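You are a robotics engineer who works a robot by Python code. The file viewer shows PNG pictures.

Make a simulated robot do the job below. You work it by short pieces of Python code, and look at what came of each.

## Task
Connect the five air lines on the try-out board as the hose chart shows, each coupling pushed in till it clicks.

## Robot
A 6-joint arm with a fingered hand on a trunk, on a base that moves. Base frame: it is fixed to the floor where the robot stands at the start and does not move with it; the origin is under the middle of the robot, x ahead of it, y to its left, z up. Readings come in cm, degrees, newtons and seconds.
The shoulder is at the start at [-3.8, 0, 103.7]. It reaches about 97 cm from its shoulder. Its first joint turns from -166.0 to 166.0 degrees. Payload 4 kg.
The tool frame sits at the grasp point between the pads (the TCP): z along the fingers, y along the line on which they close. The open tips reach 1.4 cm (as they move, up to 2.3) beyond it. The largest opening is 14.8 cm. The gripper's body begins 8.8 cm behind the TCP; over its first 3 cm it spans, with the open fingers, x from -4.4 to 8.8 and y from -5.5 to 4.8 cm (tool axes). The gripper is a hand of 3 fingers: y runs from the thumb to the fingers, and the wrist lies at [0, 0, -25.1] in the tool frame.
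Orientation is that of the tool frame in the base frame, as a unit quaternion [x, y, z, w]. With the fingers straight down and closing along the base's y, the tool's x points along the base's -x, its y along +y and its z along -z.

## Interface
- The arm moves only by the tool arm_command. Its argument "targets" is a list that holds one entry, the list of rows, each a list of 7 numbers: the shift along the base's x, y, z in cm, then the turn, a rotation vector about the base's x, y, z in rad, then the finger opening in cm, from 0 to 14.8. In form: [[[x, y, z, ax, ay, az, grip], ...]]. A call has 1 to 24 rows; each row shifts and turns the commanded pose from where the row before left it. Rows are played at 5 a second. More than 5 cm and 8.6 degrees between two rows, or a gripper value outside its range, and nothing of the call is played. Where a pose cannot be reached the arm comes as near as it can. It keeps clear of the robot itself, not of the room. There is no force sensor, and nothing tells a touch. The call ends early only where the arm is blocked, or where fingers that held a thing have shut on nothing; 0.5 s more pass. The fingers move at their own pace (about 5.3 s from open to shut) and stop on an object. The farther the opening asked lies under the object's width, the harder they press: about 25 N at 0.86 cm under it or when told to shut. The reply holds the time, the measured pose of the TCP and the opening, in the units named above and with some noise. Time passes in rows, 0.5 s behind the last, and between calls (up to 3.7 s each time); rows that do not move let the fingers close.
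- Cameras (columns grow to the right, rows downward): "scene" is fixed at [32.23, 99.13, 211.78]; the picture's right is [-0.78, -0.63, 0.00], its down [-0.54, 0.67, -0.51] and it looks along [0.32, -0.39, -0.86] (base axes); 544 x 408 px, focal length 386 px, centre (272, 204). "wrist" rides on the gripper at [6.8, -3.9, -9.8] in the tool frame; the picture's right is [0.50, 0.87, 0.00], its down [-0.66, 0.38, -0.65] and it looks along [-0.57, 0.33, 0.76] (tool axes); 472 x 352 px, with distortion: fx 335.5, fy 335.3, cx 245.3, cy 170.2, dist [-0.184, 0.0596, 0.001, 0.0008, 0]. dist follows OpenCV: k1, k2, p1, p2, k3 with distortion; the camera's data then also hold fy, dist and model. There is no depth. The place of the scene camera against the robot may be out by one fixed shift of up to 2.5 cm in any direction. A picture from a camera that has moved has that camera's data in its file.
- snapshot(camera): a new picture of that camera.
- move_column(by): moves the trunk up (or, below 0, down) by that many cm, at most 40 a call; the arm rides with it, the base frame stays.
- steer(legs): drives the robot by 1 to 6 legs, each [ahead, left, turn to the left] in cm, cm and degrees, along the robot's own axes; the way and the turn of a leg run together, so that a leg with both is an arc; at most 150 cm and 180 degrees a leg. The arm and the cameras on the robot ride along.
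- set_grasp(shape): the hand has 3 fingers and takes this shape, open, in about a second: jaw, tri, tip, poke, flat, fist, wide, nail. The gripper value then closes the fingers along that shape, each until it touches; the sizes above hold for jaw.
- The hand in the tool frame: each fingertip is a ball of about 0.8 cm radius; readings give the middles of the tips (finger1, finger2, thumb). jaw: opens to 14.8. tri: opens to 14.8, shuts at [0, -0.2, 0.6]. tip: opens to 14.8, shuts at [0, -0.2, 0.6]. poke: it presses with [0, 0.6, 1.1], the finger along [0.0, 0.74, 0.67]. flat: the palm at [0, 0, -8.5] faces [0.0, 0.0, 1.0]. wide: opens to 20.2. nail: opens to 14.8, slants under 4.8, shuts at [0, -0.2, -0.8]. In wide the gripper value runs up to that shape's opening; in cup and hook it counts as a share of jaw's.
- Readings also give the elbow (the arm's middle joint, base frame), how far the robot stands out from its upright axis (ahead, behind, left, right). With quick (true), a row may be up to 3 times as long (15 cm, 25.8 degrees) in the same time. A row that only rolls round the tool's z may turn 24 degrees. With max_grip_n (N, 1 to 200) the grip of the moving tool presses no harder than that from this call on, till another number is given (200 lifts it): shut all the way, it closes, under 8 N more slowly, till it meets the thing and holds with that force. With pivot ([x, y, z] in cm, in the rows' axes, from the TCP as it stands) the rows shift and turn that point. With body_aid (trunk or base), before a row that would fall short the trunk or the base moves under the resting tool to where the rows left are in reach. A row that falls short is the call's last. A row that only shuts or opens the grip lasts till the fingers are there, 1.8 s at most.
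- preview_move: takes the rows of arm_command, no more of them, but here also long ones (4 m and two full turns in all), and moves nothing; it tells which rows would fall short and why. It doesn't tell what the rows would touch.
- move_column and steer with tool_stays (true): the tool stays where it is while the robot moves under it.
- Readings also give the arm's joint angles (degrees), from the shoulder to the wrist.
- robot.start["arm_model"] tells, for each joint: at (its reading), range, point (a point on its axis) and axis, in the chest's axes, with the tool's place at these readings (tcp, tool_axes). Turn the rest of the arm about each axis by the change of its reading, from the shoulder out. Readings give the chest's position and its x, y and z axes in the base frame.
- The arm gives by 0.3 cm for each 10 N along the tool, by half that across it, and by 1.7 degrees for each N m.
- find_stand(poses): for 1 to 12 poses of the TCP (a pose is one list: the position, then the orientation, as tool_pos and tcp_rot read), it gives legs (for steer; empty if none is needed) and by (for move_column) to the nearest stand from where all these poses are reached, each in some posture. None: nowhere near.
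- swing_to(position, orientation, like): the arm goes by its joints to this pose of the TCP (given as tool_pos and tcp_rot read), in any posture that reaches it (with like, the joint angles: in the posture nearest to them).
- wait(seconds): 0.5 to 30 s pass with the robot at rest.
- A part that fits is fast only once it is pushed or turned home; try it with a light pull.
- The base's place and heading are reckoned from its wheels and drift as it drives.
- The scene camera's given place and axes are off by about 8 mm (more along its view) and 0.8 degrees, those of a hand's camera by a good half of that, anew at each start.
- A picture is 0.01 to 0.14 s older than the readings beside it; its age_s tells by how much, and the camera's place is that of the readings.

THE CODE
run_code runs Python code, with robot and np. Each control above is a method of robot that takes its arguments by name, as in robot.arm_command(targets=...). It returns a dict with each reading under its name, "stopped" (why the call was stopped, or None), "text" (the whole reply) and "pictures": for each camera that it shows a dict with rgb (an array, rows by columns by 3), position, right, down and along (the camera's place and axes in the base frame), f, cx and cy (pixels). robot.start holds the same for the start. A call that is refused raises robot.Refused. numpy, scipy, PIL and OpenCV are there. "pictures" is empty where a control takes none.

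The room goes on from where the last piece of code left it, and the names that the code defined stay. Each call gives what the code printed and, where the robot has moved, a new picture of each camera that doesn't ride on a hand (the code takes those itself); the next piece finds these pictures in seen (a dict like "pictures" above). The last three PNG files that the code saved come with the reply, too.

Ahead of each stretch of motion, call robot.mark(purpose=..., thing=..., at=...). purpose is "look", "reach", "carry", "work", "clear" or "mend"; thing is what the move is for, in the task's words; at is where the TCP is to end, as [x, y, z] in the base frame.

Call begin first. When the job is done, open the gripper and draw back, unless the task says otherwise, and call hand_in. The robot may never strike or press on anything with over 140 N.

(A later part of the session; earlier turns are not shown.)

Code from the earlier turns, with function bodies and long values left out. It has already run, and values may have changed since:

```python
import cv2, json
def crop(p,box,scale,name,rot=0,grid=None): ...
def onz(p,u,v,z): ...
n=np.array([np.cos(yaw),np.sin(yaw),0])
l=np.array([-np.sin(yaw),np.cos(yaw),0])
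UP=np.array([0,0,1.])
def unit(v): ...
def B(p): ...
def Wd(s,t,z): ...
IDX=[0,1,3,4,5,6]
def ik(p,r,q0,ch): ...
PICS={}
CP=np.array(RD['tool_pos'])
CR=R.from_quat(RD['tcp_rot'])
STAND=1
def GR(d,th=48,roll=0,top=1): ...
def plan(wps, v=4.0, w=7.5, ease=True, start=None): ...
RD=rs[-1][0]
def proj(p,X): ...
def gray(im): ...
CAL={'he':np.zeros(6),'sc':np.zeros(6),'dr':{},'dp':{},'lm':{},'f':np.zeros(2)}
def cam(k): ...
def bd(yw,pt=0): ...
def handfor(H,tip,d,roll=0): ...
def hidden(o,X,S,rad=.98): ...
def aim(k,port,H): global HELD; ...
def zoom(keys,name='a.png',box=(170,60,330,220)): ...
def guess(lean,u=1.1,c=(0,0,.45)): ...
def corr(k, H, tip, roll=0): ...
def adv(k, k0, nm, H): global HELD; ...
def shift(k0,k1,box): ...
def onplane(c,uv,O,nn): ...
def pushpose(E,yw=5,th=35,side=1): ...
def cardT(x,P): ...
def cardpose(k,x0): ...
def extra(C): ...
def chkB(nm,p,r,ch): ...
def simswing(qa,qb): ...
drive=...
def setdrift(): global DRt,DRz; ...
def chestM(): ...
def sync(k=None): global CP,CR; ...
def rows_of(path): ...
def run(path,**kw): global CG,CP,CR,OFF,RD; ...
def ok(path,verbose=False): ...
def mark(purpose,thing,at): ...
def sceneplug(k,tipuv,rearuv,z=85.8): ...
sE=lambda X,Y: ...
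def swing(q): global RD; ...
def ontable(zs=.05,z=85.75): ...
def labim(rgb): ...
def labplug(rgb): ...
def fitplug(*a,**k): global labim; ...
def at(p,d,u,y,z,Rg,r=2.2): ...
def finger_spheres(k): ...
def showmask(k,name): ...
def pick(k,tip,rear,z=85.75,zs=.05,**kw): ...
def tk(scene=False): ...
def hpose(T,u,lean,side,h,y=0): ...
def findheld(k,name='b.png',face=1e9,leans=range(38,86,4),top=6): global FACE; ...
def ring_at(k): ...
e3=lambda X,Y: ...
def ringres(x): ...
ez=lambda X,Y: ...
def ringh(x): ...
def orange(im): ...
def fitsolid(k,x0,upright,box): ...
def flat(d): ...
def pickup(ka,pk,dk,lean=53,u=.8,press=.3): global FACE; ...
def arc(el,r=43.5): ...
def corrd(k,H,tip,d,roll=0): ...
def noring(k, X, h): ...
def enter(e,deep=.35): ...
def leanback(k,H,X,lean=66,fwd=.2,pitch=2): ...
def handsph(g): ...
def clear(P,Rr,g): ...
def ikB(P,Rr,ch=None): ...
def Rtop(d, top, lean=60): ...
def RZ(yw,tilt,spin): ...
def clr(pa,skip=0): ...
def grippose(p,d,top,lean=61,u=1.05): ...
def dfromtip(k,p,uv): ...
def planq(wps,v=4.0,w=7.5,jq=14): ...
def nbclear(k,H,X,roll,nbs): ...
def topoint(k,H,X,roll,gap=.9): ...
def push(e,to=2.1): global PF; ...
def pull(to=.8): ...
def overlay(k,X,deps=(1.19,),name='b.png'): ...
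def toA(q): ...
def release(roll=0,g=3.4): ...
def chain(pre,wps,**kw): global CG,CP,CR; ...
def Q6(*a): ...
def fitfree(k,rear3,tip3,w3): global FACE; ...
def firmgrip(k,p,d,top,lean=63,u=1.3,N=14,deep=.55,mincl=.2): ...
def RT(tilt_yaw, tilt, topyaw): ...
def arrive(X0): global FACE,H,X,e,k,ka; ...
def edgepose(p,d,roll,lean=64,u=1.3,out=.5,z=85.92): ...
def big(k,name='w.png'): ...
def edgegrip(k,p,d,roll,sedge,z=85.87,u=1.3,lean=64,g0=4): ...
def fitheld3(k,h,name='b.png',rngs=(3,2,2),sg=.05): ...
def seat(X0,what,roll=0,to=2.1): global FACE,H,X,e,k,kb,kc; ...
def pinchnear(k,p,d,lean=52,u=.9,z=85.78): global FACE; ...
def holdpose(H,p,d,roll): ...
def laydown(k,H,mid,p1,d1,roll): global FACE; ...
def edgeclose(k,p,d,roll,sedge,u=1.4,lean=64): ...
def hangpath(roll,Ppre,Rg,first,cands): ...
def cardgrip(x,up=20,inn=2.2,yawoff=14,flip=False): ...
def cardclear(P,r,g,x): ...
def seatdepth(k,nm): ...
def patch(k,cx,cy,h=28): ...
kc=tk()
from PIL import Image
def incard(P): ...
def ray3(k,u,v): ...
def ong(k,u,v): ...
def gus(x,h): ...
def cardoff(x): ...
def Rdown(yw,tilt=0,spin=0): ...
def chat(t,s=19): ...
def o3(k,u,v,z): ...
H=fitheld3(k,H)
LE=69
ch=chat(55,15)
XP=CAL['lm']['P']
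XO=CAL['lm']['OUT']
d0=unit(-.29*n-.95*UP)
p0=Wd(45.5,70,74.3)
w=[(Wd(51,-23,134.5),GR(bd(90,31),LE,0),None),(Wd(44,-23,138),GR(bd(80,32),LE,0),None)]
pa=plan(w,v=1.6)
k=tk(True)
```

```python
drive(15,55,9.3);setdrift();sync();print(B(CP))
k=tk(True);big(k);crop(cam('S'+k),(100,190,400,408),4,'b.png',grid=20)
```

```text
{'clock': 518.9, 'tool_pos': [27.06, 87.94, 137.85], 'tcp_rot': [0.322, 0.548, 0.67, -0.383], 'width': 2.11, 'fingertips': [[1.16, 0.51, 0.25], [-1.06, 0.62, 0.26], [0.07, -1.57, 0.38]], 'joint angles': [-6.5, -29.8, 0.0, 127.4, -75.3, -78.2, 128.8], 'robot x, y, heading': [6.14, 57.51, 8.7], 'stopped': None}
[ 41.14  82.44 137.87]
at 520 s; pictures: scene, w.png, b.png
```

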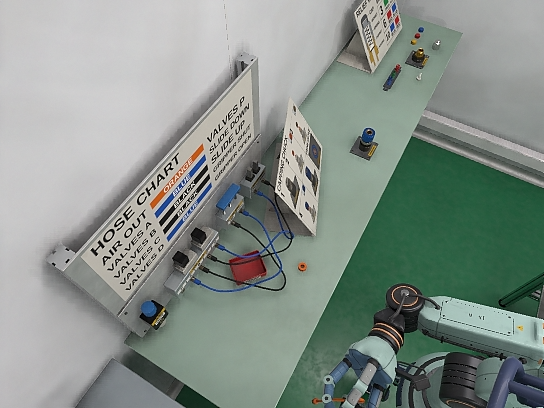

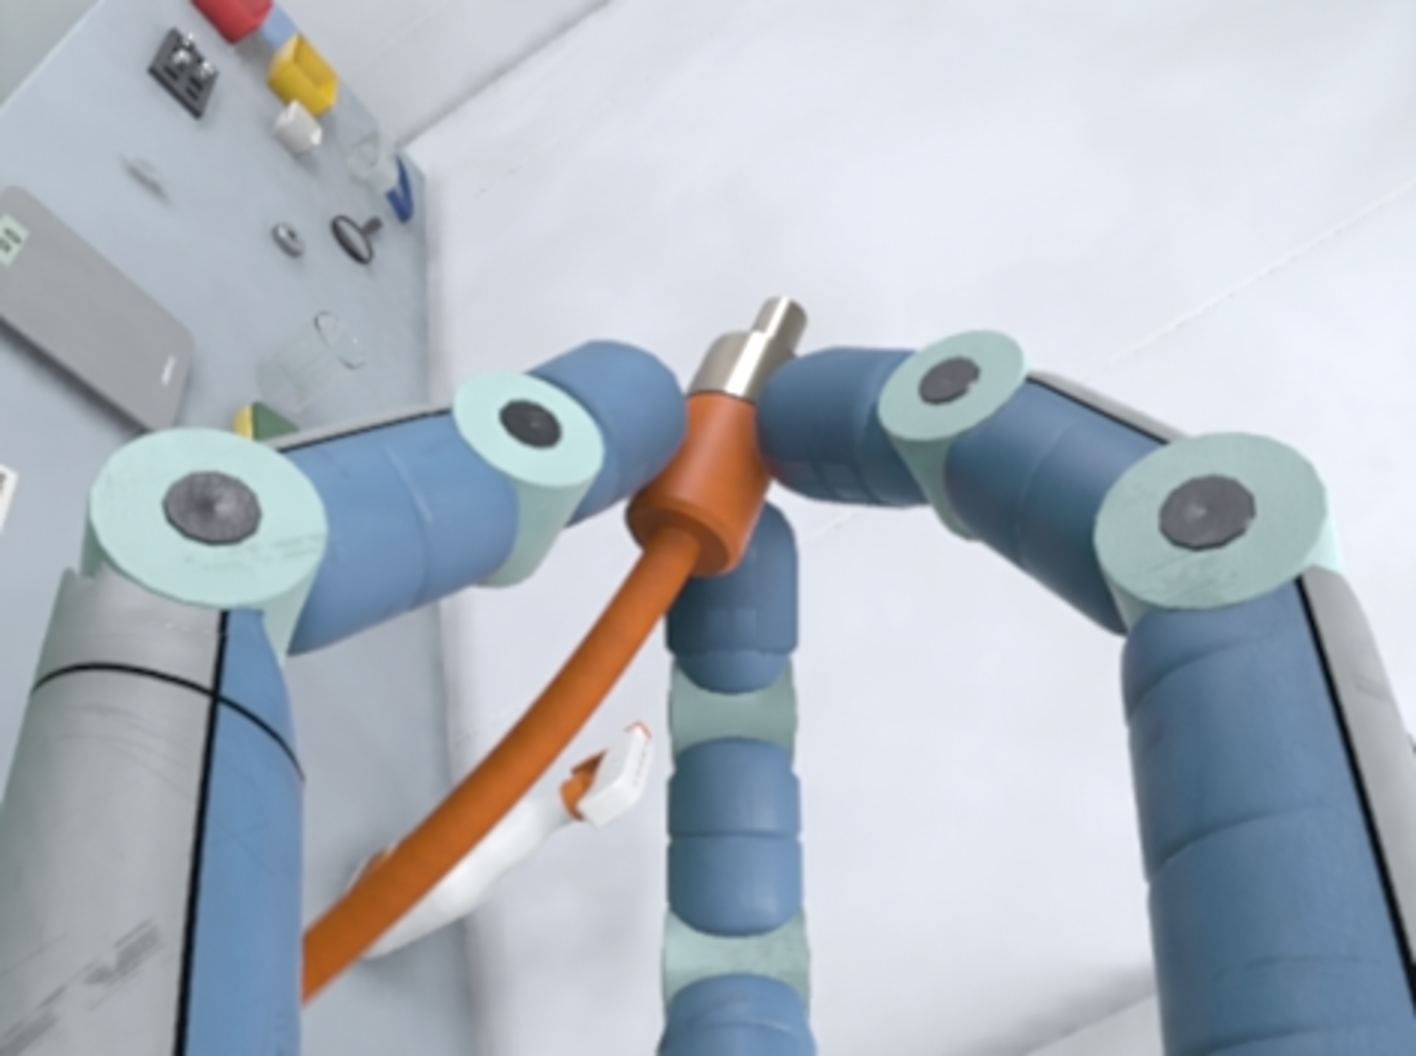

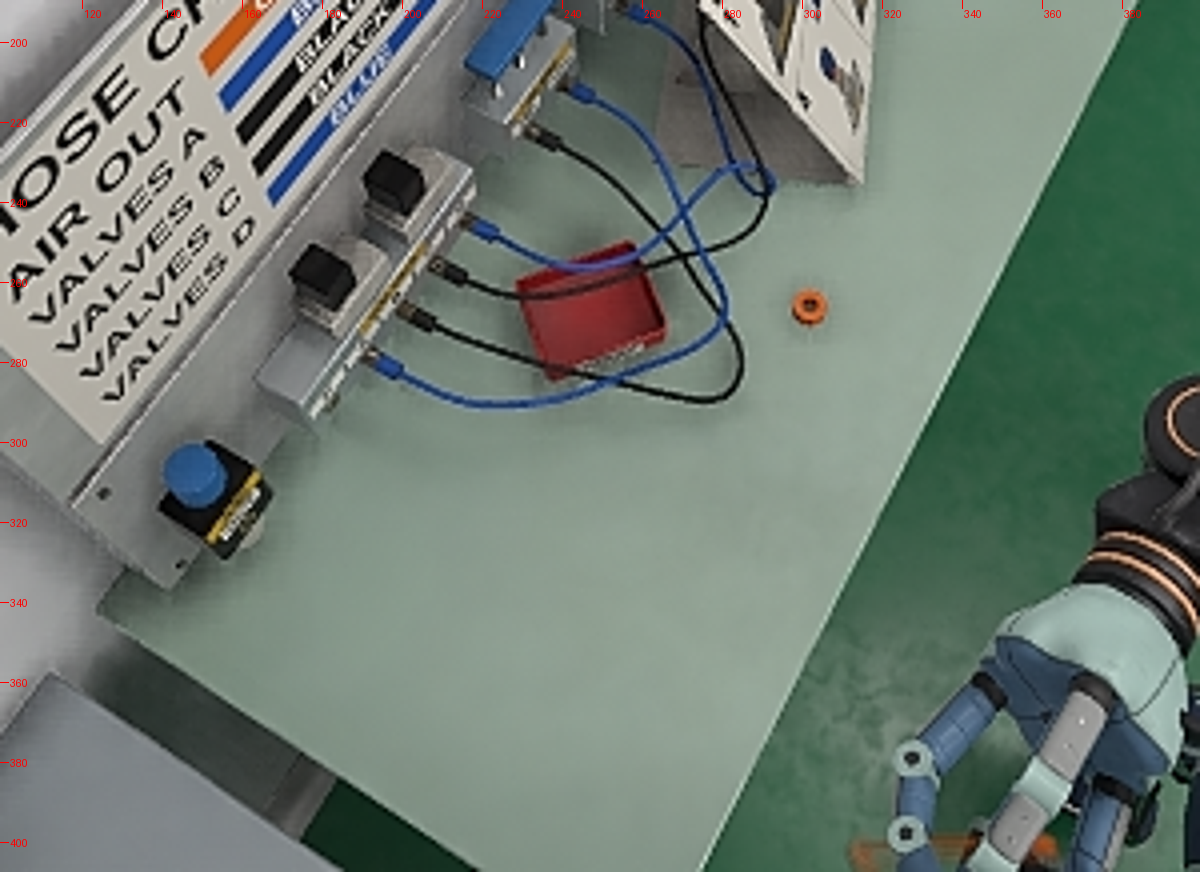

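```python
S=cam('S'+k);print('tail',B(onz(S,315,403,88)))
im=cv2.resize(S['rgb'][280:408,290:440],None,fx=8,fy=8,interpolation=cv2.INTER_CUBIC)
for uv in proj(S,np.vstack([finger_spheres(k),CP+CR.apply([0,0,-25.1])])): cv2.circle(im,(int((uv[0]-290+.5)*8),int((uv[1]-280+.5)*8)),3,(255,0,0),-1)
Image.fromarray(im).save('a.png')
print(CAL['lm'].keys(),STAND)
```

```text
tail [41.87 77.01 88.  ]
dict_keys(['card0', 'card1', 'card2', 'card3', 'card4', 'card5', 'card6', 'card7', 'card8', 'card9', 'card10', 'card11', 'card12', 'card13', 'card14', 'card15', 'card16', 'card17', 'card18', 'card19', 'card20', 'card21', 'card22', 'card23', 'card24', 'card25', 'card26', 'card27', 'card28', 'D', 'C', 'B', 'A', 'P', 'screw', 'b1a', 'b1b', 'b2a', 'b2b', 'k1a', 'k1b', 'OUT', 'k2b', 'UP', 'DOWN', 'OPEN', 'SHUT', 'fixA', 'cRL', 'screwR', 'relFL']) 5
at 520 s; pictures: a.png
```

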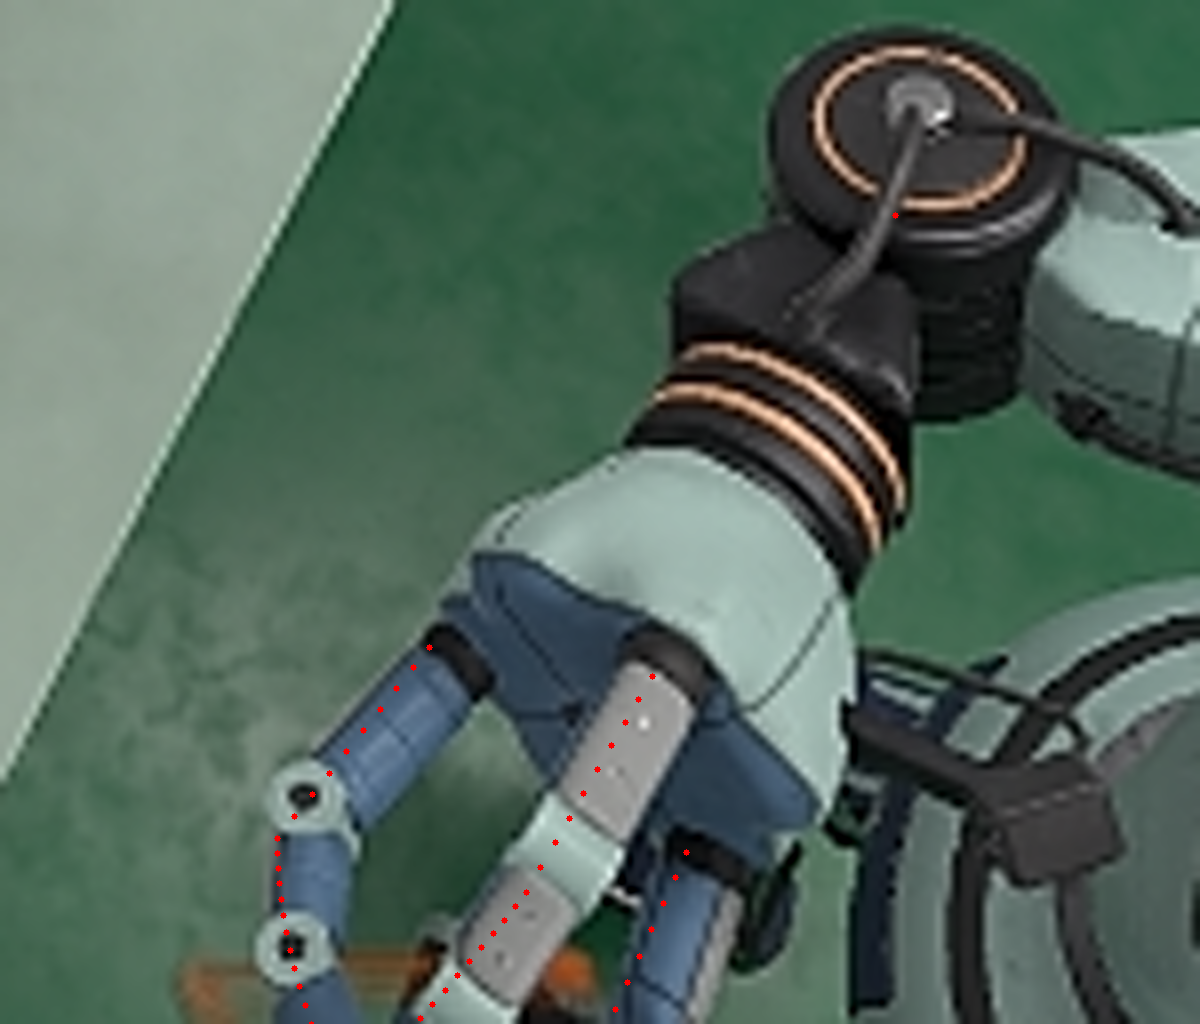

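```python
CAL['dr'][STAND]=CAL['dr'][STAND]+np.r_[(-.4*n)[:2],0];setdrift();sync()
FACE=1e9;H=fitheld3(k,H)
for ro in(0,-15,-30): print(ro,nbclear(k,H,XP,ro,['A']))
Pe,Re=handfor(H,XP-3.2*n+1.0*UP,n,-30)
w=[(Wd(41.5,81,131),GR(bd(76,32),LE,0),None),(Wd(46,79,124.5),GR(bd(62,30),LE,-3),None),(Wd(58,76,122.5),GR(bd(40,26),LE,-10),None),(Wd(70,73,117.5),GR(bd(20,20),LE,-18),None),(Wd(78.5,71,109),GR(bd(7,11),LE,-25),None),(Wd(82.7,70,100),GR(bd(1,3),LE,-29),None),(Pe,Re,None)]
pa=plan(w,v=2.8);print(len(pa),ok(pa),B(Pe));clr(pa)
```

```text
fit rear [ 40.5   81.96 137.09] yaw/pitch [88.98 32.55] sd [0.03 0.04 0.02 0.38 0.34] n [50] med 0.41 []
tips rel. plug (along,left,up) [[1.53, -0.06, 1.5], [0.86, -1.26, -0.24], [0.93, 1.2, -0.39]]
in hand [-0.51 -0.52 -0.63] [0.32 0.18 0.93] tip [0.82 0.25 3.27]
0 ([(np.float64(0.43), np.float64(-0.74))], np.float64(92.5))
-15 ([(np.float64(0.38), np.float64(-0.35))], np.float64(91.7))
-30 ([(np.float64(0.71), np.float64(0.58))], np.float64(90.8))
q min [-22. -30.  97. -75. -81.  -4.] max [ -3.  34. 146.  48. -43. 129.] maxstep 9.0
2 tcp [ 41.  81. 132.] q [ -4. -28. 137. -73. -81. 118.] wr [ 36.  57. 127.] el [  4.  55. 140.]  
5 tcp [ 45.  79. 125.] q [ -4. -25. 146. -63. -74. 100.] wr [ 34.  57. 121.] el [  6.  56. 141.] LIMIT [3] 
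6 tcp [ 48.  78. 124.] q [ -5. -24. 146. -57. -69.  94.] wr [ 34.  58. 120.] el [  6.  55. 141.] LIMIT [3] 
8 tcp [ 53.  77. 123.] q [ -9. -21. 143. -45. -59.  84.] wr [ 36.  59. 120.] el [  8.  55. 141.]  
11 tcp [ 61.  75. 122.] q [-15. -14. 137. -23. -49.  63.] wr [ 40.  62. 120.] el [ 13.  55. 141.]  
14 tcp [ 69.  73. 118.] q [-19.  -3. 129.   2. -47.  39.] wr [ 45.  66. 118.] el [ 20.  57. 140.]  
17 tcp [ 75.  72. 113.] q [-21.   8. 120.  21. -45.  21.] wr [ 50.  70. 115.] el [ 26.  59. 138.]  
20 tcp [ 80.  71. 106.] q [-22.  19. 110.  36. -46.   7.] wr [ 55.  72. 111.] el [ 32.  62. 134.]  
23 tcp [83. 70. 99.] q [-21.  30. 101.  46. -44.  -2.] wr [ 60.  74. 106.] el [ 37.  64. 130.]  
25 tcp [85. 70. 96.] q [-21.  34.  97.  48. -43.  -4.] wr [ 61.  74. 104.] el [ 39.  64. 128.]  
26 False [84.78 69.65 95.61]
clearance (4.5, 'blocks', 25)
at 524 s; pictures: scene, b.png
```

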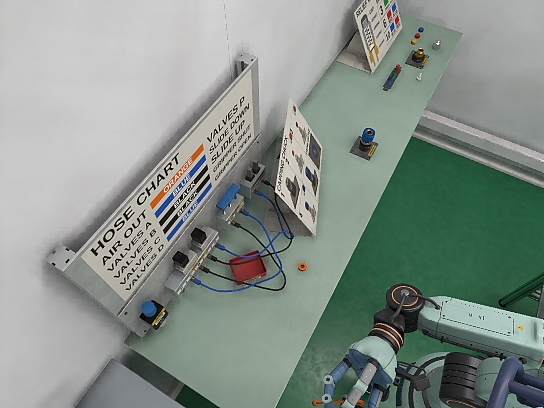

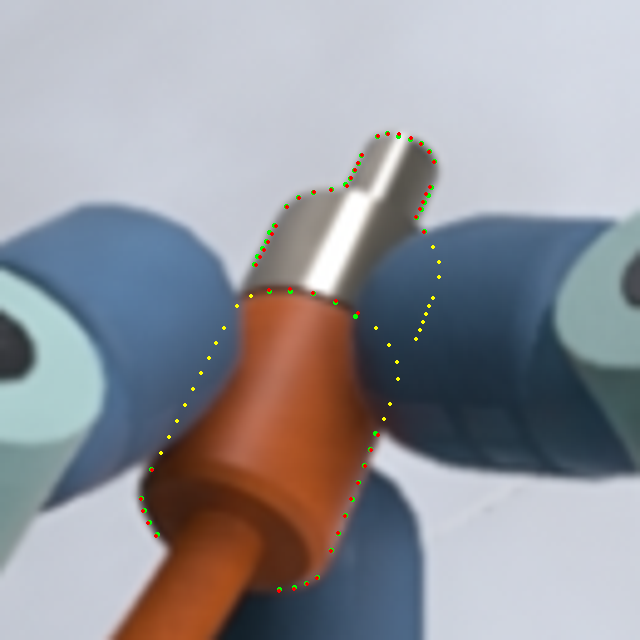

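```python
w=[(Wd(42,81.5,131),GR(bd(79,29),LE,0),None),(Wd(46.5,80.5,124.5),GR(bd(72,25),LE,-3),None),(Wd(58,77.5,122.5),GR(bd(47,24),LE,-10),None),(Wd(70,73.5,117.5),GR(bd(22,20),LE,-18),None),(Wd(78.5,71.3,109),GR(bd(7,11),LE,-25),None),(Wd(82.7,70.3,100),GR(bd(1,3),LE,-29),None),(Pe+.2*l,Re,None)]
pa=plan(w,v=2.8);assert ok(pa);assert clr(pa)>3
run(pa)
k=tk(True);big(k);crop(cam('S'+k),(100,190,400,408),4,'b.png',grid=20)
```

```text
q min [-22. -30.  97. -77. -82.  -5.] max [ -2.  34. 139.  48. -43. 129.] maxstep 11.0
clearance (4.5, 'blocks', 25)
t 531.4 cmd [ 64.08  75.48 120.5 ] off [ 0.07 -0.07  0.06] rot 0.30 w 2.11 tips [[1.06, 0.48, 0.29], [-1.06, 0.62, 0.26], [0.0, -1.55, 0.43]] q [-14. -10. 133. -23. -46.  61.]
t 534.6 cmd [84.78 69.85 95.61] off [0.05 0.2  0.08] rot 0.25 w 2.1 tips [[0.99, 0.66, 0.36], [-1.06, 0.62, 0.26], [0.0, -1.55, 0.43]] q [-21.  34.  97.  49. -43.  -5.]
at 535 s; pictures: scene, w.png, b.png
```

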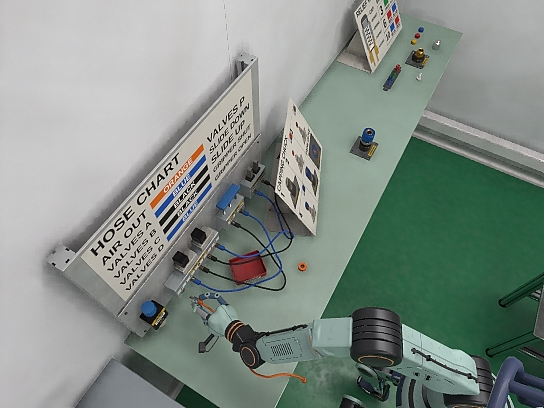

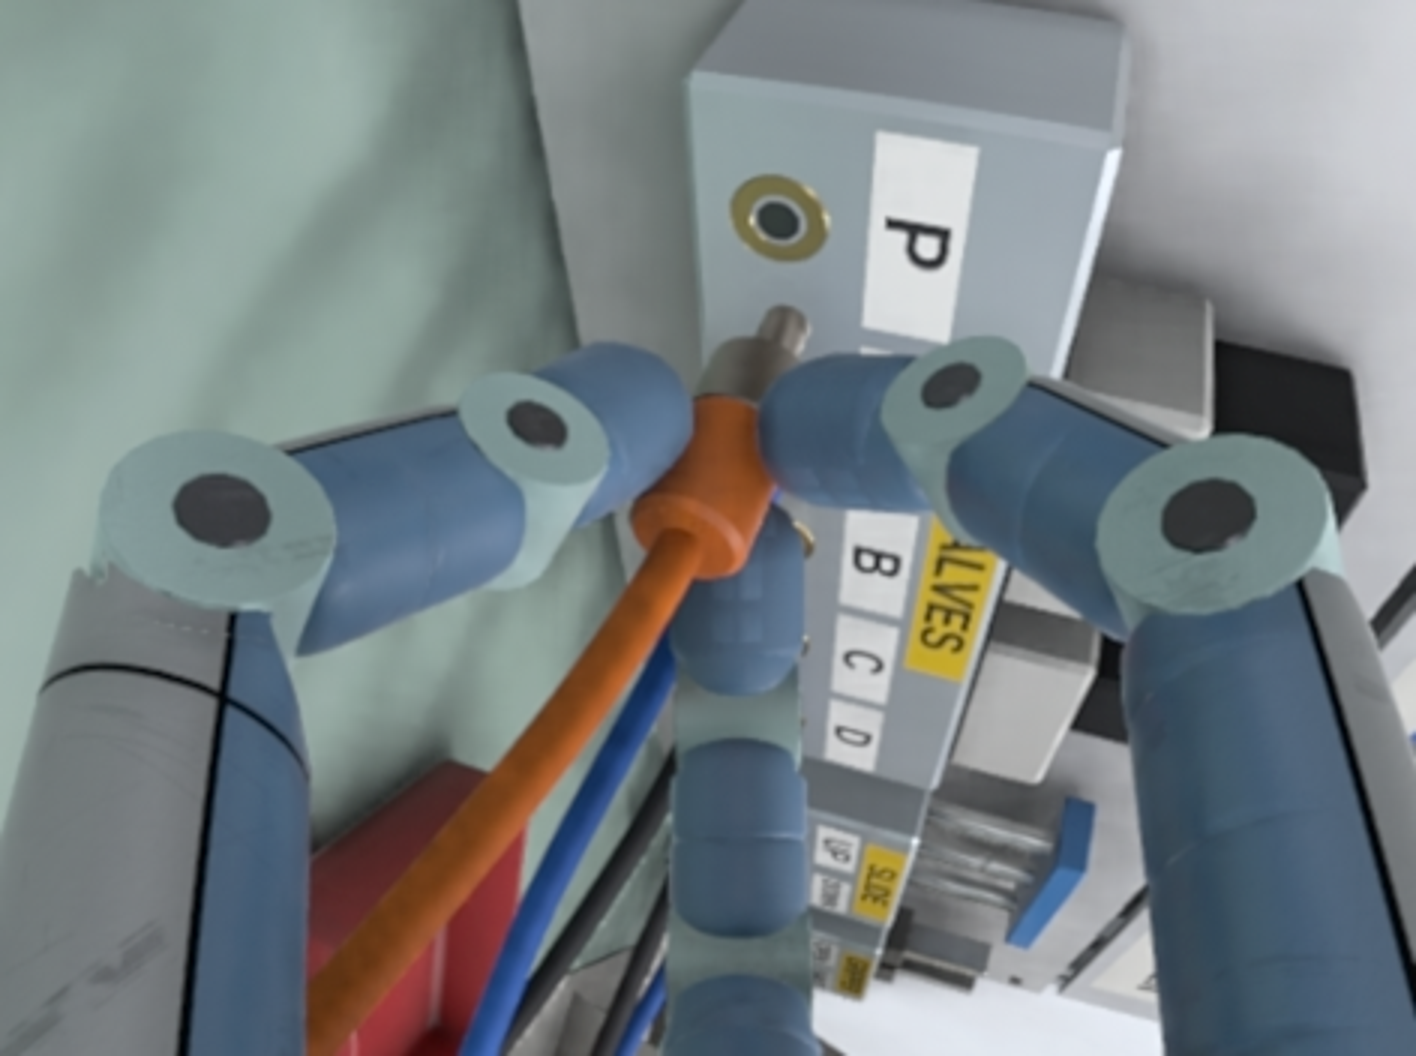

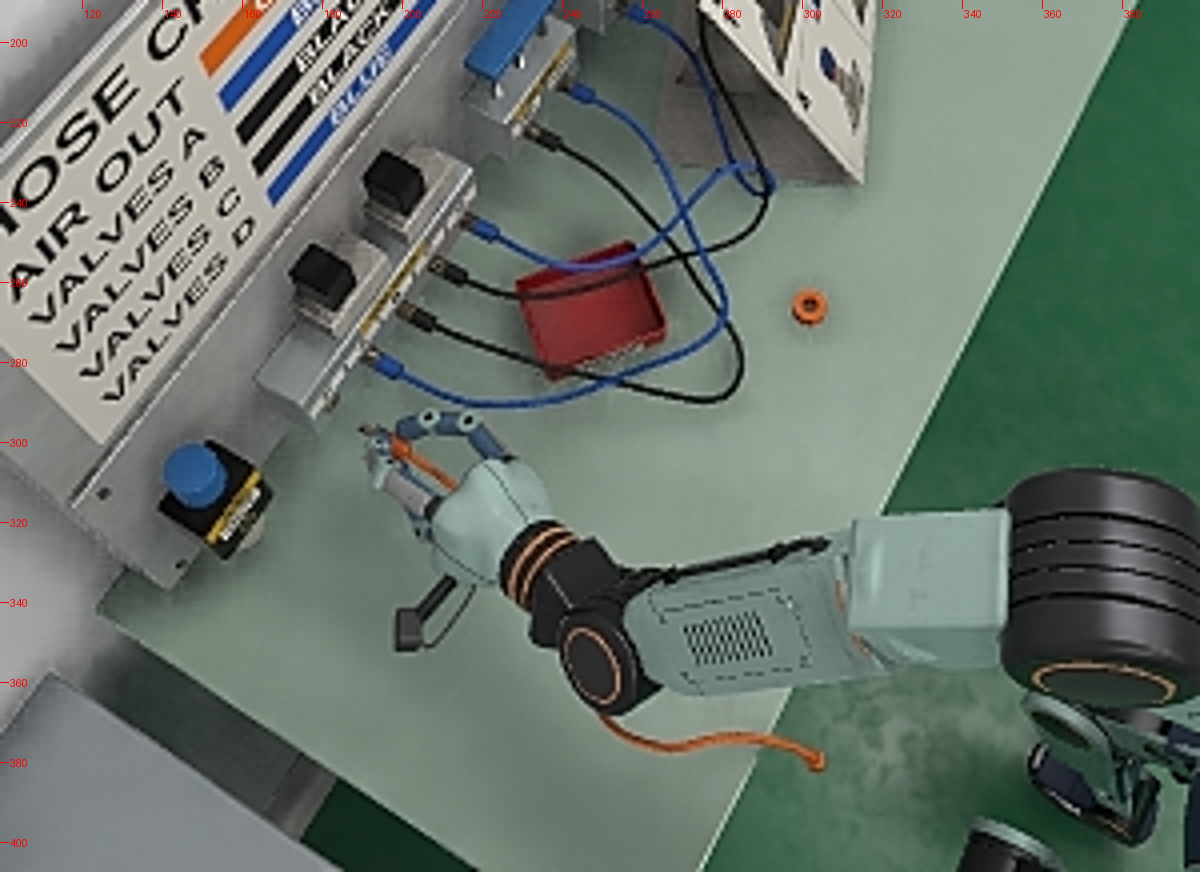

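```python
XD=CAL['lm']['D'];fl=unit(XP-XD);fn=np.cross(fl,UP)
cand=[]
for kk in PICS:
    if kk[0]!='w' or PICS[kk].get('stand',0)>=4: continue
    try: c=cam(kk)
    except Exception as ex: continue
    dist=np.linalg.norm(c['position']-XP)
    if dist<32 and (XP-c['position'])@c['along']>.75*dist: cand.append((kk,round(dist,1),proj(c,XP+2*UP).round(0).tolist(),PICS[kk]['stand']))
print(cand,B(fl))
ta,za=np.meshgrid(np.arange(3,-20,-.05),np.arange(6,-2,-.05))
def face(kk,off=.2):
    c=cam(kk);G=(XP+off*fn+ta[...,None]*fl+za[...,None]*UP).reshape(-1,3);uv=proj(c,G).reshape(*ta.shape,2).astype(np.float32)
    return cv2.remap(c['rgb'],uv[...,0],uv[...,1],cv2.INTER_LINEAR)
ks=[x[0] for x in cand][-11:]+[k]
ims=[face(x) for x in ks]
for im,x in zip(ims,ks): cv2.putText(im,x,(380,150),0,.6,(255,0,0),2)
while len(ims)%3: ims.append(ims[-1]*0)
Image.fromarray(np.vstack([np.hstack(ims[i:i+3]) for i in range(0,len(ims),3)])).save('a.png')
```

```text
[('w82', np.float64(14.5), [230.0, -88.0], 3), ('w118', np.float64(14.6), [308.0, -8.0], 3), ('w119', np.float64(12.9), [322.0, 6.0], 3), ('w119n', np.float64(12.9), [322.0, 6.0], 3), ('w120', np.float64(10.8), [312.0, 41.0], 3), ('w121', np.float64(11.0), [313.0, 37.0], 3), ('w122', np.float64(14.5), [244.0, 38.0], 3)] [ 0.01  1.   -0.  ]
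at 535 s; pictures: a.png
```

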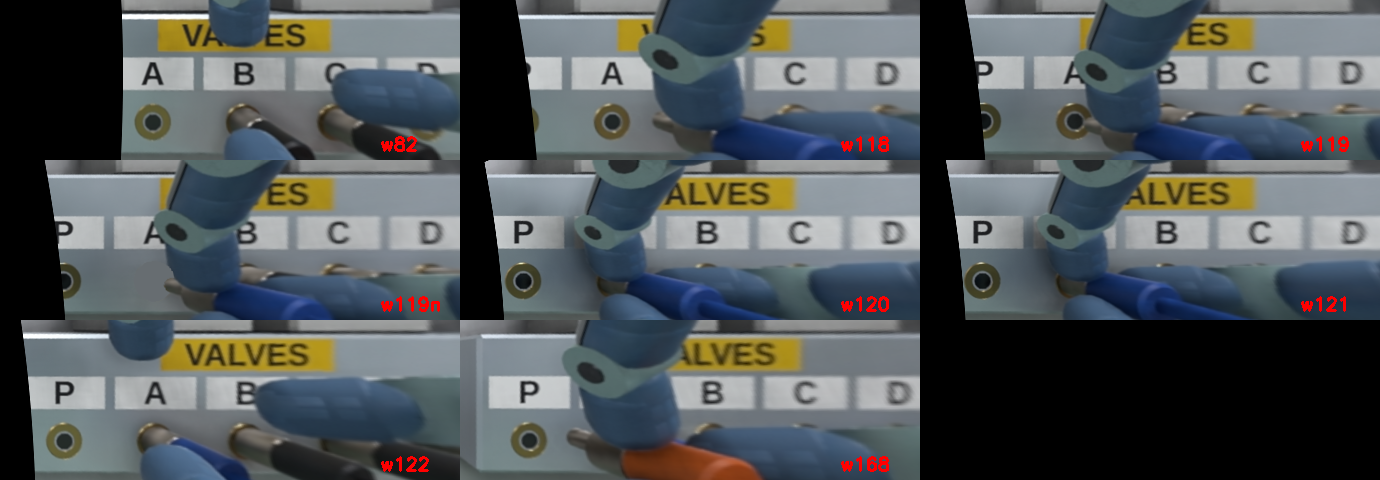

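```python
from scipy.optimize import minimize
def hp(im): g=gray(im).astype(np.float32);return cv2.GaussianBlur(g,(0,0),1.5)-cv2.GaussianBlur(g,(0,0),5)
ref=hp(face('w121'));M=np.zeros(ta.shape,bool);M[48:145,52:98]=1;M[10:98,232:455]=1
dr0=CAL['dr'][STAND].copy();za0=za.copy()
def cst(x):
    global za
    CAL['dr'][STAND]=dr0+np.r_[(x[0]*n+x[1]*l)[:2],x[2]];za=za0+x[3];a=hp(face(k))[M];za=za0
    return -np.corrcoef(a,ref[M])[0,1]+.003*x[2]**2
s=minimize(cst,[0,.3,0,0],method='Nelder-Mead',options={'initial_simplex':np.array([0,.3,0,0])+np.vstack([np.zeros(4),np.diag([.1,.1,.4,.05])])});print(s.x,s.fun);cst(s.x)
Praw=DRz.inv().apply(CP-DRt);Rraw=DRz.inv()*CR;setdrift();CP=DRz.apply(Praw)+DRt;CR=DRz*Rraw;print(B(CP),CAL['dr'][STAND])
FACE=1e9;H=fitheld3(k,H);e,X=aim(k,XP-.15*l,H);print(nbclear(k,H,X,-30,['A']))
```

```text
[-0.06  0.38  0.04 -0.01] -0.9600090321775977
[84.7  70.24 95.61] [-0.37  0.27 -0.05]
fit rear [83.93 70.44 95.31] yaw/pitch [ 6.83 -0.56] sd [0.03 0.04 0.01 0.41 0.19] n [50] med 0.37 []
tips rel. plug (along,left,up) [[1.6, 0.49, 1.26], [0.93, -1.21, 0.34], [0.96, 0.77, -1.05]]
in hand [-0.44 -0.46 -0.68] [0.28 0.2  0.94] tip [0.73 0.36 3.26]
ring w168 [91.33 69.67 94.19] [0.5  0.87] 64 0.05 [259.21  72.85]
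port - tip [ 3.21 -0.59 -1.08] dir [ 1.   -0.04 -0.01]
([(np.float64(0.62), np.float64(0.49))], np.float64(90.6))
at 535 s; pictures: b.png
```

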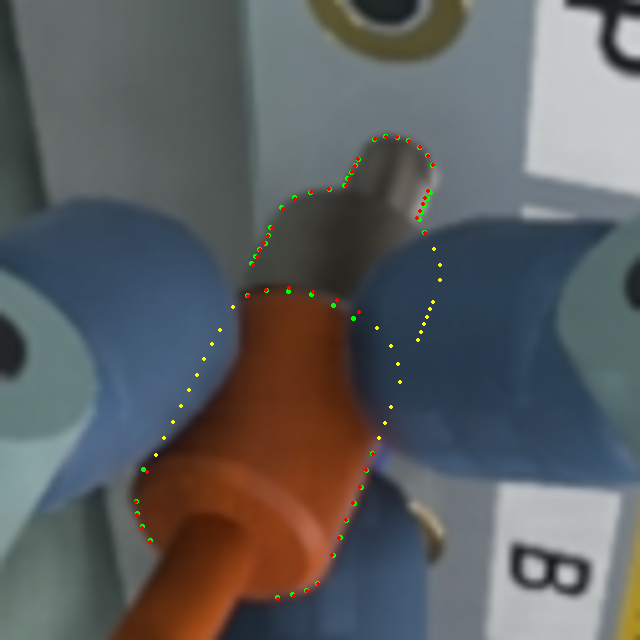

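```python
seat(XP,'orange hose into VALVES P',-30)
a=np.hstack([patch(kc,252,125,34),patch(k,252,125,34)]);Image.fromarray(cv2.resize(a,None,fx=10,fy=10,interpolation=cv2.INTER_CUBIC)).save('c.png')
```

```text
q min [-21.  34.  94.  42. -43.  -5.] max [-18.  37.  97.  49. -40.  -1.] maxstep 2.0
t 536.1 cmd [87.01 69.51 94.5 ] off [0.07 0.02 0.12] rot 0.31 w 2.07 tips [[0.99, 0.66, 0.36], [-1.06, 0.62, 0.26], [0.0, -1.55, 0.43]] q [-18.  37.  94.  42. -40.  -2.]
ring w169 [91.33 69.71 94.14] [0.51 0.88] 54 0.11 [264.8   91.51]
port - tip [ 0.88  0.21 -0.1 ] dir [1. 0. 0.]
fit rear [86.28 69.47 94.23] yaw/pitch [9.66 0.25] sd [0.03 0.04 0.01 0.42 0.18] n [49] med 0.14 []
tips rel. plug (along,left,up) [[1.59, 0.51, 1.27], [0.9, -1.19, 0.35], [0.94, 0.79, -1.05]]
in hand [-0.46 -0.45 -0.66] [0.28 0.19 0.94] tip [0.73 0.37 3.27]
ring w169 [91.33 69.71 94.14] [0.51 0.88] 54 0.09 [264.8   91.53]
port - tip [ 0.86  0.21 -0.11] dir [1.   0.01 0.  ]
t 538.6 cmd [89.98 69.73 94.39] off [-0.49  0.04  0.25] rot 0.28 w 2.3 tips [[0.89, 0.54, 0.26], [-1.27, 0.44, 0.33], [0.0, -1.55, 0.43]] q [-18.  40.  87.  45. -38.  -5.]
t 540.0 cmd [88.68 69.73 94.39] off [0.37 0.15 0.16] rot 0.34 w 1.99 tips [[0.98, 0.52, 0.35], [-1.15, 0.73, 0.38], [0.0, -1.55, 0.43]] q [-18.  39.  89.  44. -38.  -4.]
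advance pushed 1.54, pulled 1.11
at 540 s; pictures: scene, b.png, a.png, c.png
```

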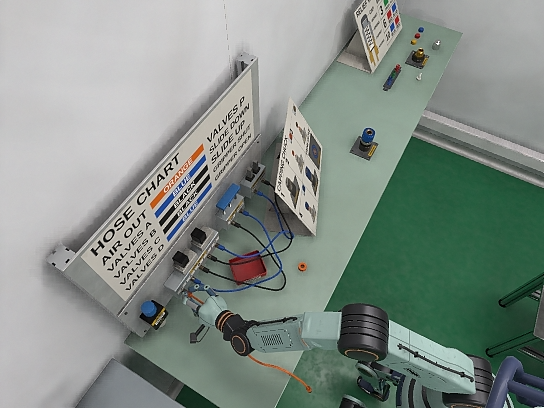

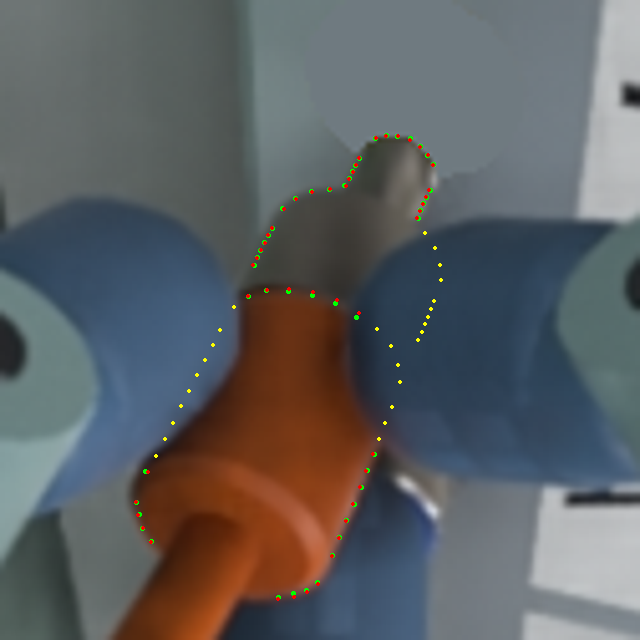

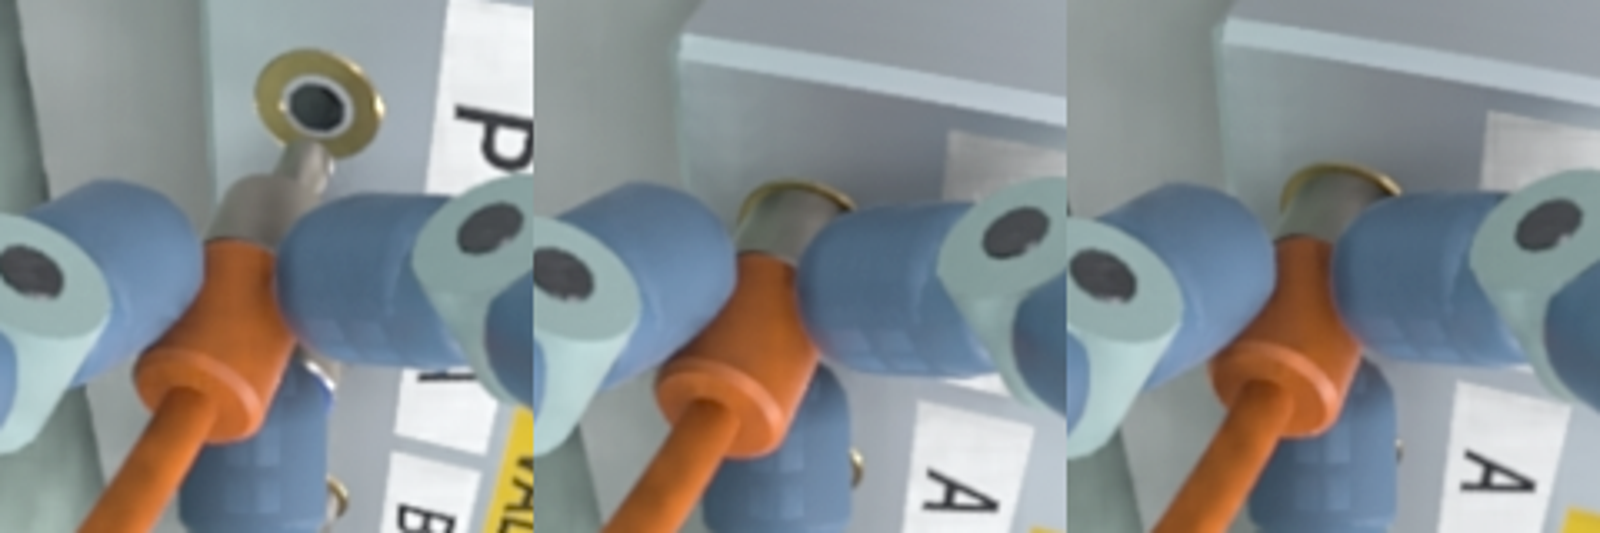

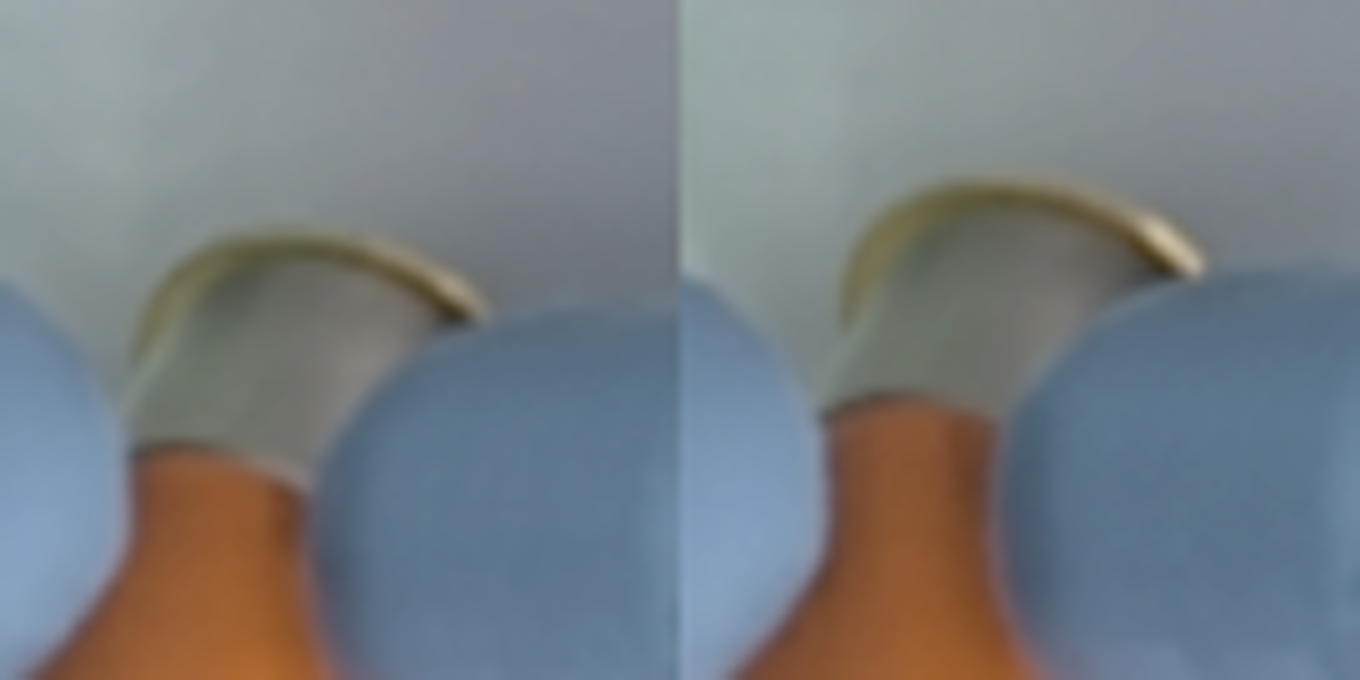

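```python
S=cam('S'+k);crop(S,(240,345,330,408),14,'a.png',grid=5)
print(RD['joint angles'])
```

```text
[-18.0, 39.1, 0.0, 88.7, 44.1, -38.5, -4.0]
at 540 s; pictures: a.png
```

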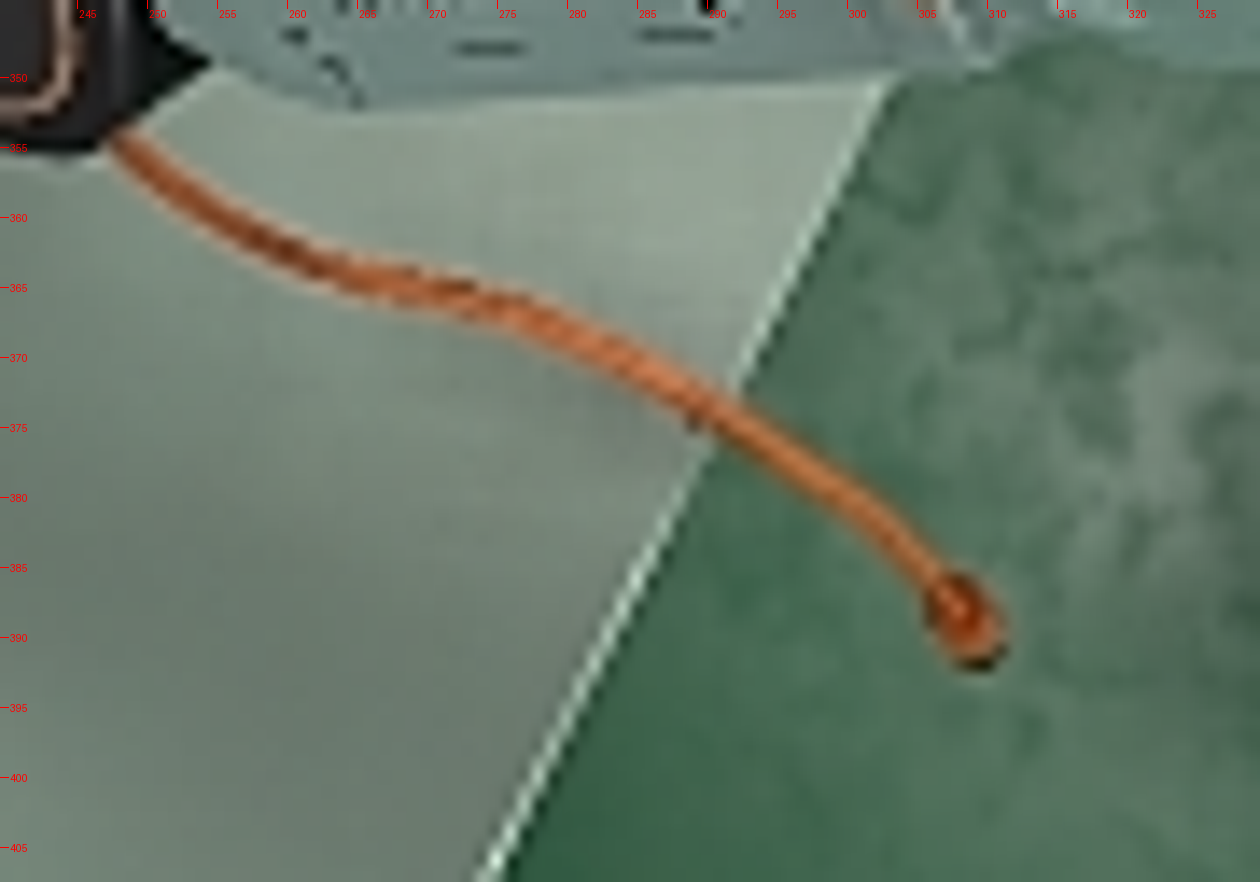

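```python
for z in(74,76,78): print(B(onz(S,307.6,387.6,z)),B(onz(S,309.3,390.6,z-2.75)))
print('cross',B(onz(S,290.5,374,85.5)))
p0=onz(S,307.6,387.6,76);d0=unit(onz(S,309.3,390.6,73.25)-p0);print(B(d0))
for tp in(140,150,160,170,180):
    Pg,Rg,uv_=grippose(p0,d0,bd(tp),63);q=ikB(Pg,Rg);print(tp,toA(q)[IDX].round(0),q[IDX].round(0),clear(Pg,Rg,4))
```

```text
[45.06 72.54 74.  ] [44.1  72.68 71.25]
[45.11 72.82 76.  ] [44.17 72.95 73.25]
[45.17 73.1  78.  ] [44.24 73.22 75.25]
cross [51.47 73.33 85.5 ]
[-0.32  0.05 -0.94]
140 [-35.  28. 125. -39.  32. -10.] [-35.  28. 125. 141. -32. 170.] (0.7, 'bench')
150 [-34.  26. 129. -45.  25. -15.] [-34.  26. 129. 135. -25. 165.] (1.2, 'bench')
160 [-33.  25. 132. -51.  19. -20.] [-33.  25. 132. 129. -19. 160.] (1.7, 'bench')
170 [-30.  23. 135. -58.  13. -25.] [-30.  23. 135. 122. -13. 155.] (2.4, 'bench')
180 [-27.  22. 137. -65.   6. -29.] [-27.  22. 137. 115.  -6. 151.] (3.2, 'bench')
at 540 s; pictures: none, as the robot has not moved
```

```python
topv=bd(160);Pg,Rg,uv_=grippose(p0,d0,topv,63);Ppre=Pg+2.8*uv_-1.8*d0
print(toA(ikB(Ppre,Rg))[IDX].round(0),toA(ikB(Ppre+12*UP+0*n,Rg))[IDX].round(0))
HP=np.array([Wd(88,69.7,94),Wd(78,70.5,92),Wd(66,73,86),Wd(58,73,88),Wd(51.5,73.3,86),Wd(47.8,73,82.5),p0,p0+4*d0]);HPf=np.vstack([np.linspace(a,b,12) for a,b in zip(HP,HP[1:])])
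def hosecl(P,r,g,HPf=HPf):
    S_=handsph(g);Q=P+r.apply(S_[:,:3]);return round(float((np.linalg.norm(Q[:,None]-HPf[None],axis=2).min(1)-S_[:,3]).min()-.3),1)
pa=chain(release(-30),[(Q6(-21,24,100,30,-28,-4),5),(Q6(-26,6,120,-8,-10,-10),5),(Q6(-30,0,131,-9,10,-20),5),(Ppre+12*UP,Rg,5,'A'),(Ppre,Rg,5,'A')],v=4.2,w=8.2)
print(len(pa),ok(pa));clr(pa,4)
q=np.array(RD['joint angles'])
for x in pa: q,_=ik(x[0],x[1],q,chestM());print(B(x[0]).round(0),hosecl(*x),q[IDX].round(0))
```

```text
[-36.  20. 134. -45.  22. -22.] [-38.   2. 131. -25.  40. -44.]
[[-20.0, 35.0, 93.0, 47.0, -39.0, -6.0], [-21.0, 24.0, 100.0, 30.0, -28.0, -4.0], [-26.0, 6.0, 120.0, -8.0, -10.0, -10.0], [-30.0, 0.0, 131.0, -9.0, 10.0, -20.0], [-38.0, 2.0, 131.0, -25.0, 40.0, -44.0], [-36.0, 20.0, 134.0, -45.0, 22.0, -22.0]]
q min [-38.   0.  89. -45. -39. -43.] max [-18.  39. 134.  47.  40.  -3.] maxstep 8.0
29 True
clearance (2.1, 'blocks', 4)
[89. 70. 94.] 0.6 [-18.  39.  89.  44. -38.  -3.]
[89. 70. 94.] 1.0 [-18.  39.  89.  44. -38.  -3.]
[89. 70. 95.] 1.2 [-18.  39.  89.  44. -38.  -4.]
[88. 70. 96.] 1.0 [-19.  37.  91.  45. -39.  -5.]
[87. 71. 97.] 1.9 [-20.  35.  93.  47. -39.  -6.]
[86. 72. 99.] 3.5 [-20.  32.  94.  44. -37.  -6.]
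[ 85.  75. 101.] 6.3 [-21.  29.  97.  38. -33.  -5.]
[ 83.  77. 103.] 9.1 [-21.  24. 100.  30. -28.  -4.]
[ 81.  78. 104.] 10.7 [-21.  21. 103.  23. -25.  -4.]
[ 79.  80. 105.] 12.0 [-22.  18. 106.  16. -22.  -5.]
[ 77.  81. 105.] 13.1 [-23.  15. 109.  10. -20.  -5.]
[ 74.  82. 105.] 13.8 [-23.  13. 111.   3. -18.  -6.]
[ 71.  83. 104.] 14.3 [-24.  10. 115.  -3. -16.  -8.]
[ 68.  83. 103.] 13.6 [-25.   7. 118.  -7. -12.  -9.]
[ 64.  83. 101.] 11.2 [-27.   5. 122.  -8.  -8. -11.]
[61. 82. 99.] 9.3 [-27.   3. 125.  -8.  -3. -13.]
[57. 81. 97.] 7.9 [-28.   1. 128.  -9.   2. -15.]
[54. 80. 95.] 6.6 [-29.   0. 131.  -9.   7. -18.]
[51. 80. 94.] 5.9 [-31.   0. 131.  -9.  13. -22.]
[49. 79. 93.] 5.7 [-32.   0. 131. -11.  19. -26.]
[47. 78. 92.] 6.2 [-33.   0. 131. -12.  24. -30.]
[45. 78. 91.] 6.7 [-35.   1. 131. -14.  28. -34.]
[44. 77. 91.] 7.0 [-36.   1. 131. -16.  33. -37.]
[43. 75. 91.] 7.0 [-37.   1. 131. -19.  37. -41.]
[43. 74. 90.] 6.6 [-38.   2. 131. -23.  40. -43.]
[44. 73. 87.] 3.8 [-38.   7. 132. -31.  36. -39.]
[44. 73. 83.] 1.9 [-37.  13. 133. -38.  30. -32.]
[43. 74. 80.] 1.8 [-36.  17. 134. -43.  25. -26.]
[43. 74. 78.] 2.0 [-36.  20. 134. -45.  22. -22.]
at 540 s; pictures: scene
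```

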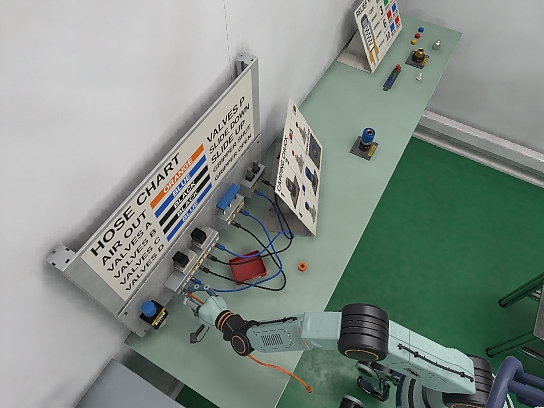

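```python
pa=chain(release(-30),[(Q6(-21,24,100,30,-28,-4),5),(Q6(-26,6,120,-8,-10,-10),5),(Q6(-30,0,131,-9,10,-20),5),(Ppre+11*UP-1.2*n+.5*l,Rg,5,'A'),(Ppre,Rg,5,'A')],v=4.2,w=8.2)
assert ok(pa);print(robot.preview_move(targets=[rows_of(pa[:24])])['text'].split('\n')[0],[hosecl(*x) for x in pa[-6:]])
mark('clear','orange hose into VALVES P',pa[4][0]);run(pa[:5]);k1=tk()
mark('reach','other end of the orange hose',Pg);run(pa[5:])
k=tk(True);big(k);zoom([k1],box=(130,30,330,220))
```

```text
[[-20.0, 35.0, 93.0, 47.0, -39.0, -6.0], [-21.0, 24.0, 100.0, 30.0, -28.0, -4.0], [-26.0, 6.0, 120.0, -8.0, -10.0, -10.0], [-30.0, 0.0, 131.0, -9.0, 10.0, -20.0], [-40.0, 3.0, 133.0, -27.0, 38.0, -40.0], [-36.0, 20.0, 134.0, -45.0, 22.0, -22.0]]
q min [-40.   0.  89. -45. -39. -40.] max [-18.  39. 134.  47.  38.  -3.] maxstep 8.0
every row is in reach [7.5, 7.1, 4.8, 2.5, 2.0, 2.0]
t 542.0 cmd [86.8  71.33 97.16] off [ 0.1  -0.03  0.1 ] rot 0.30 w 3.46 tips [[2.09, 1.24, 0.64], [-2.17, 1.25, 0.61], [0.04, -2.52, 0.41]] q [-20.  35.  92.  48. -39.  -7.]
t 547.3 cmd [42.78 73.85 78.16] off [ 0.02  0.09 -0.05] rot 0.33 w 4.87 tips [[2.85, 1.58, 0.55], [-2.88, 1.65, 0.56], [0.0, -3.3, 0.61]] q [-36.  20. 134. -45.  22. -23.]
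at 547 s; pictures: scene, w.png, a.png
```

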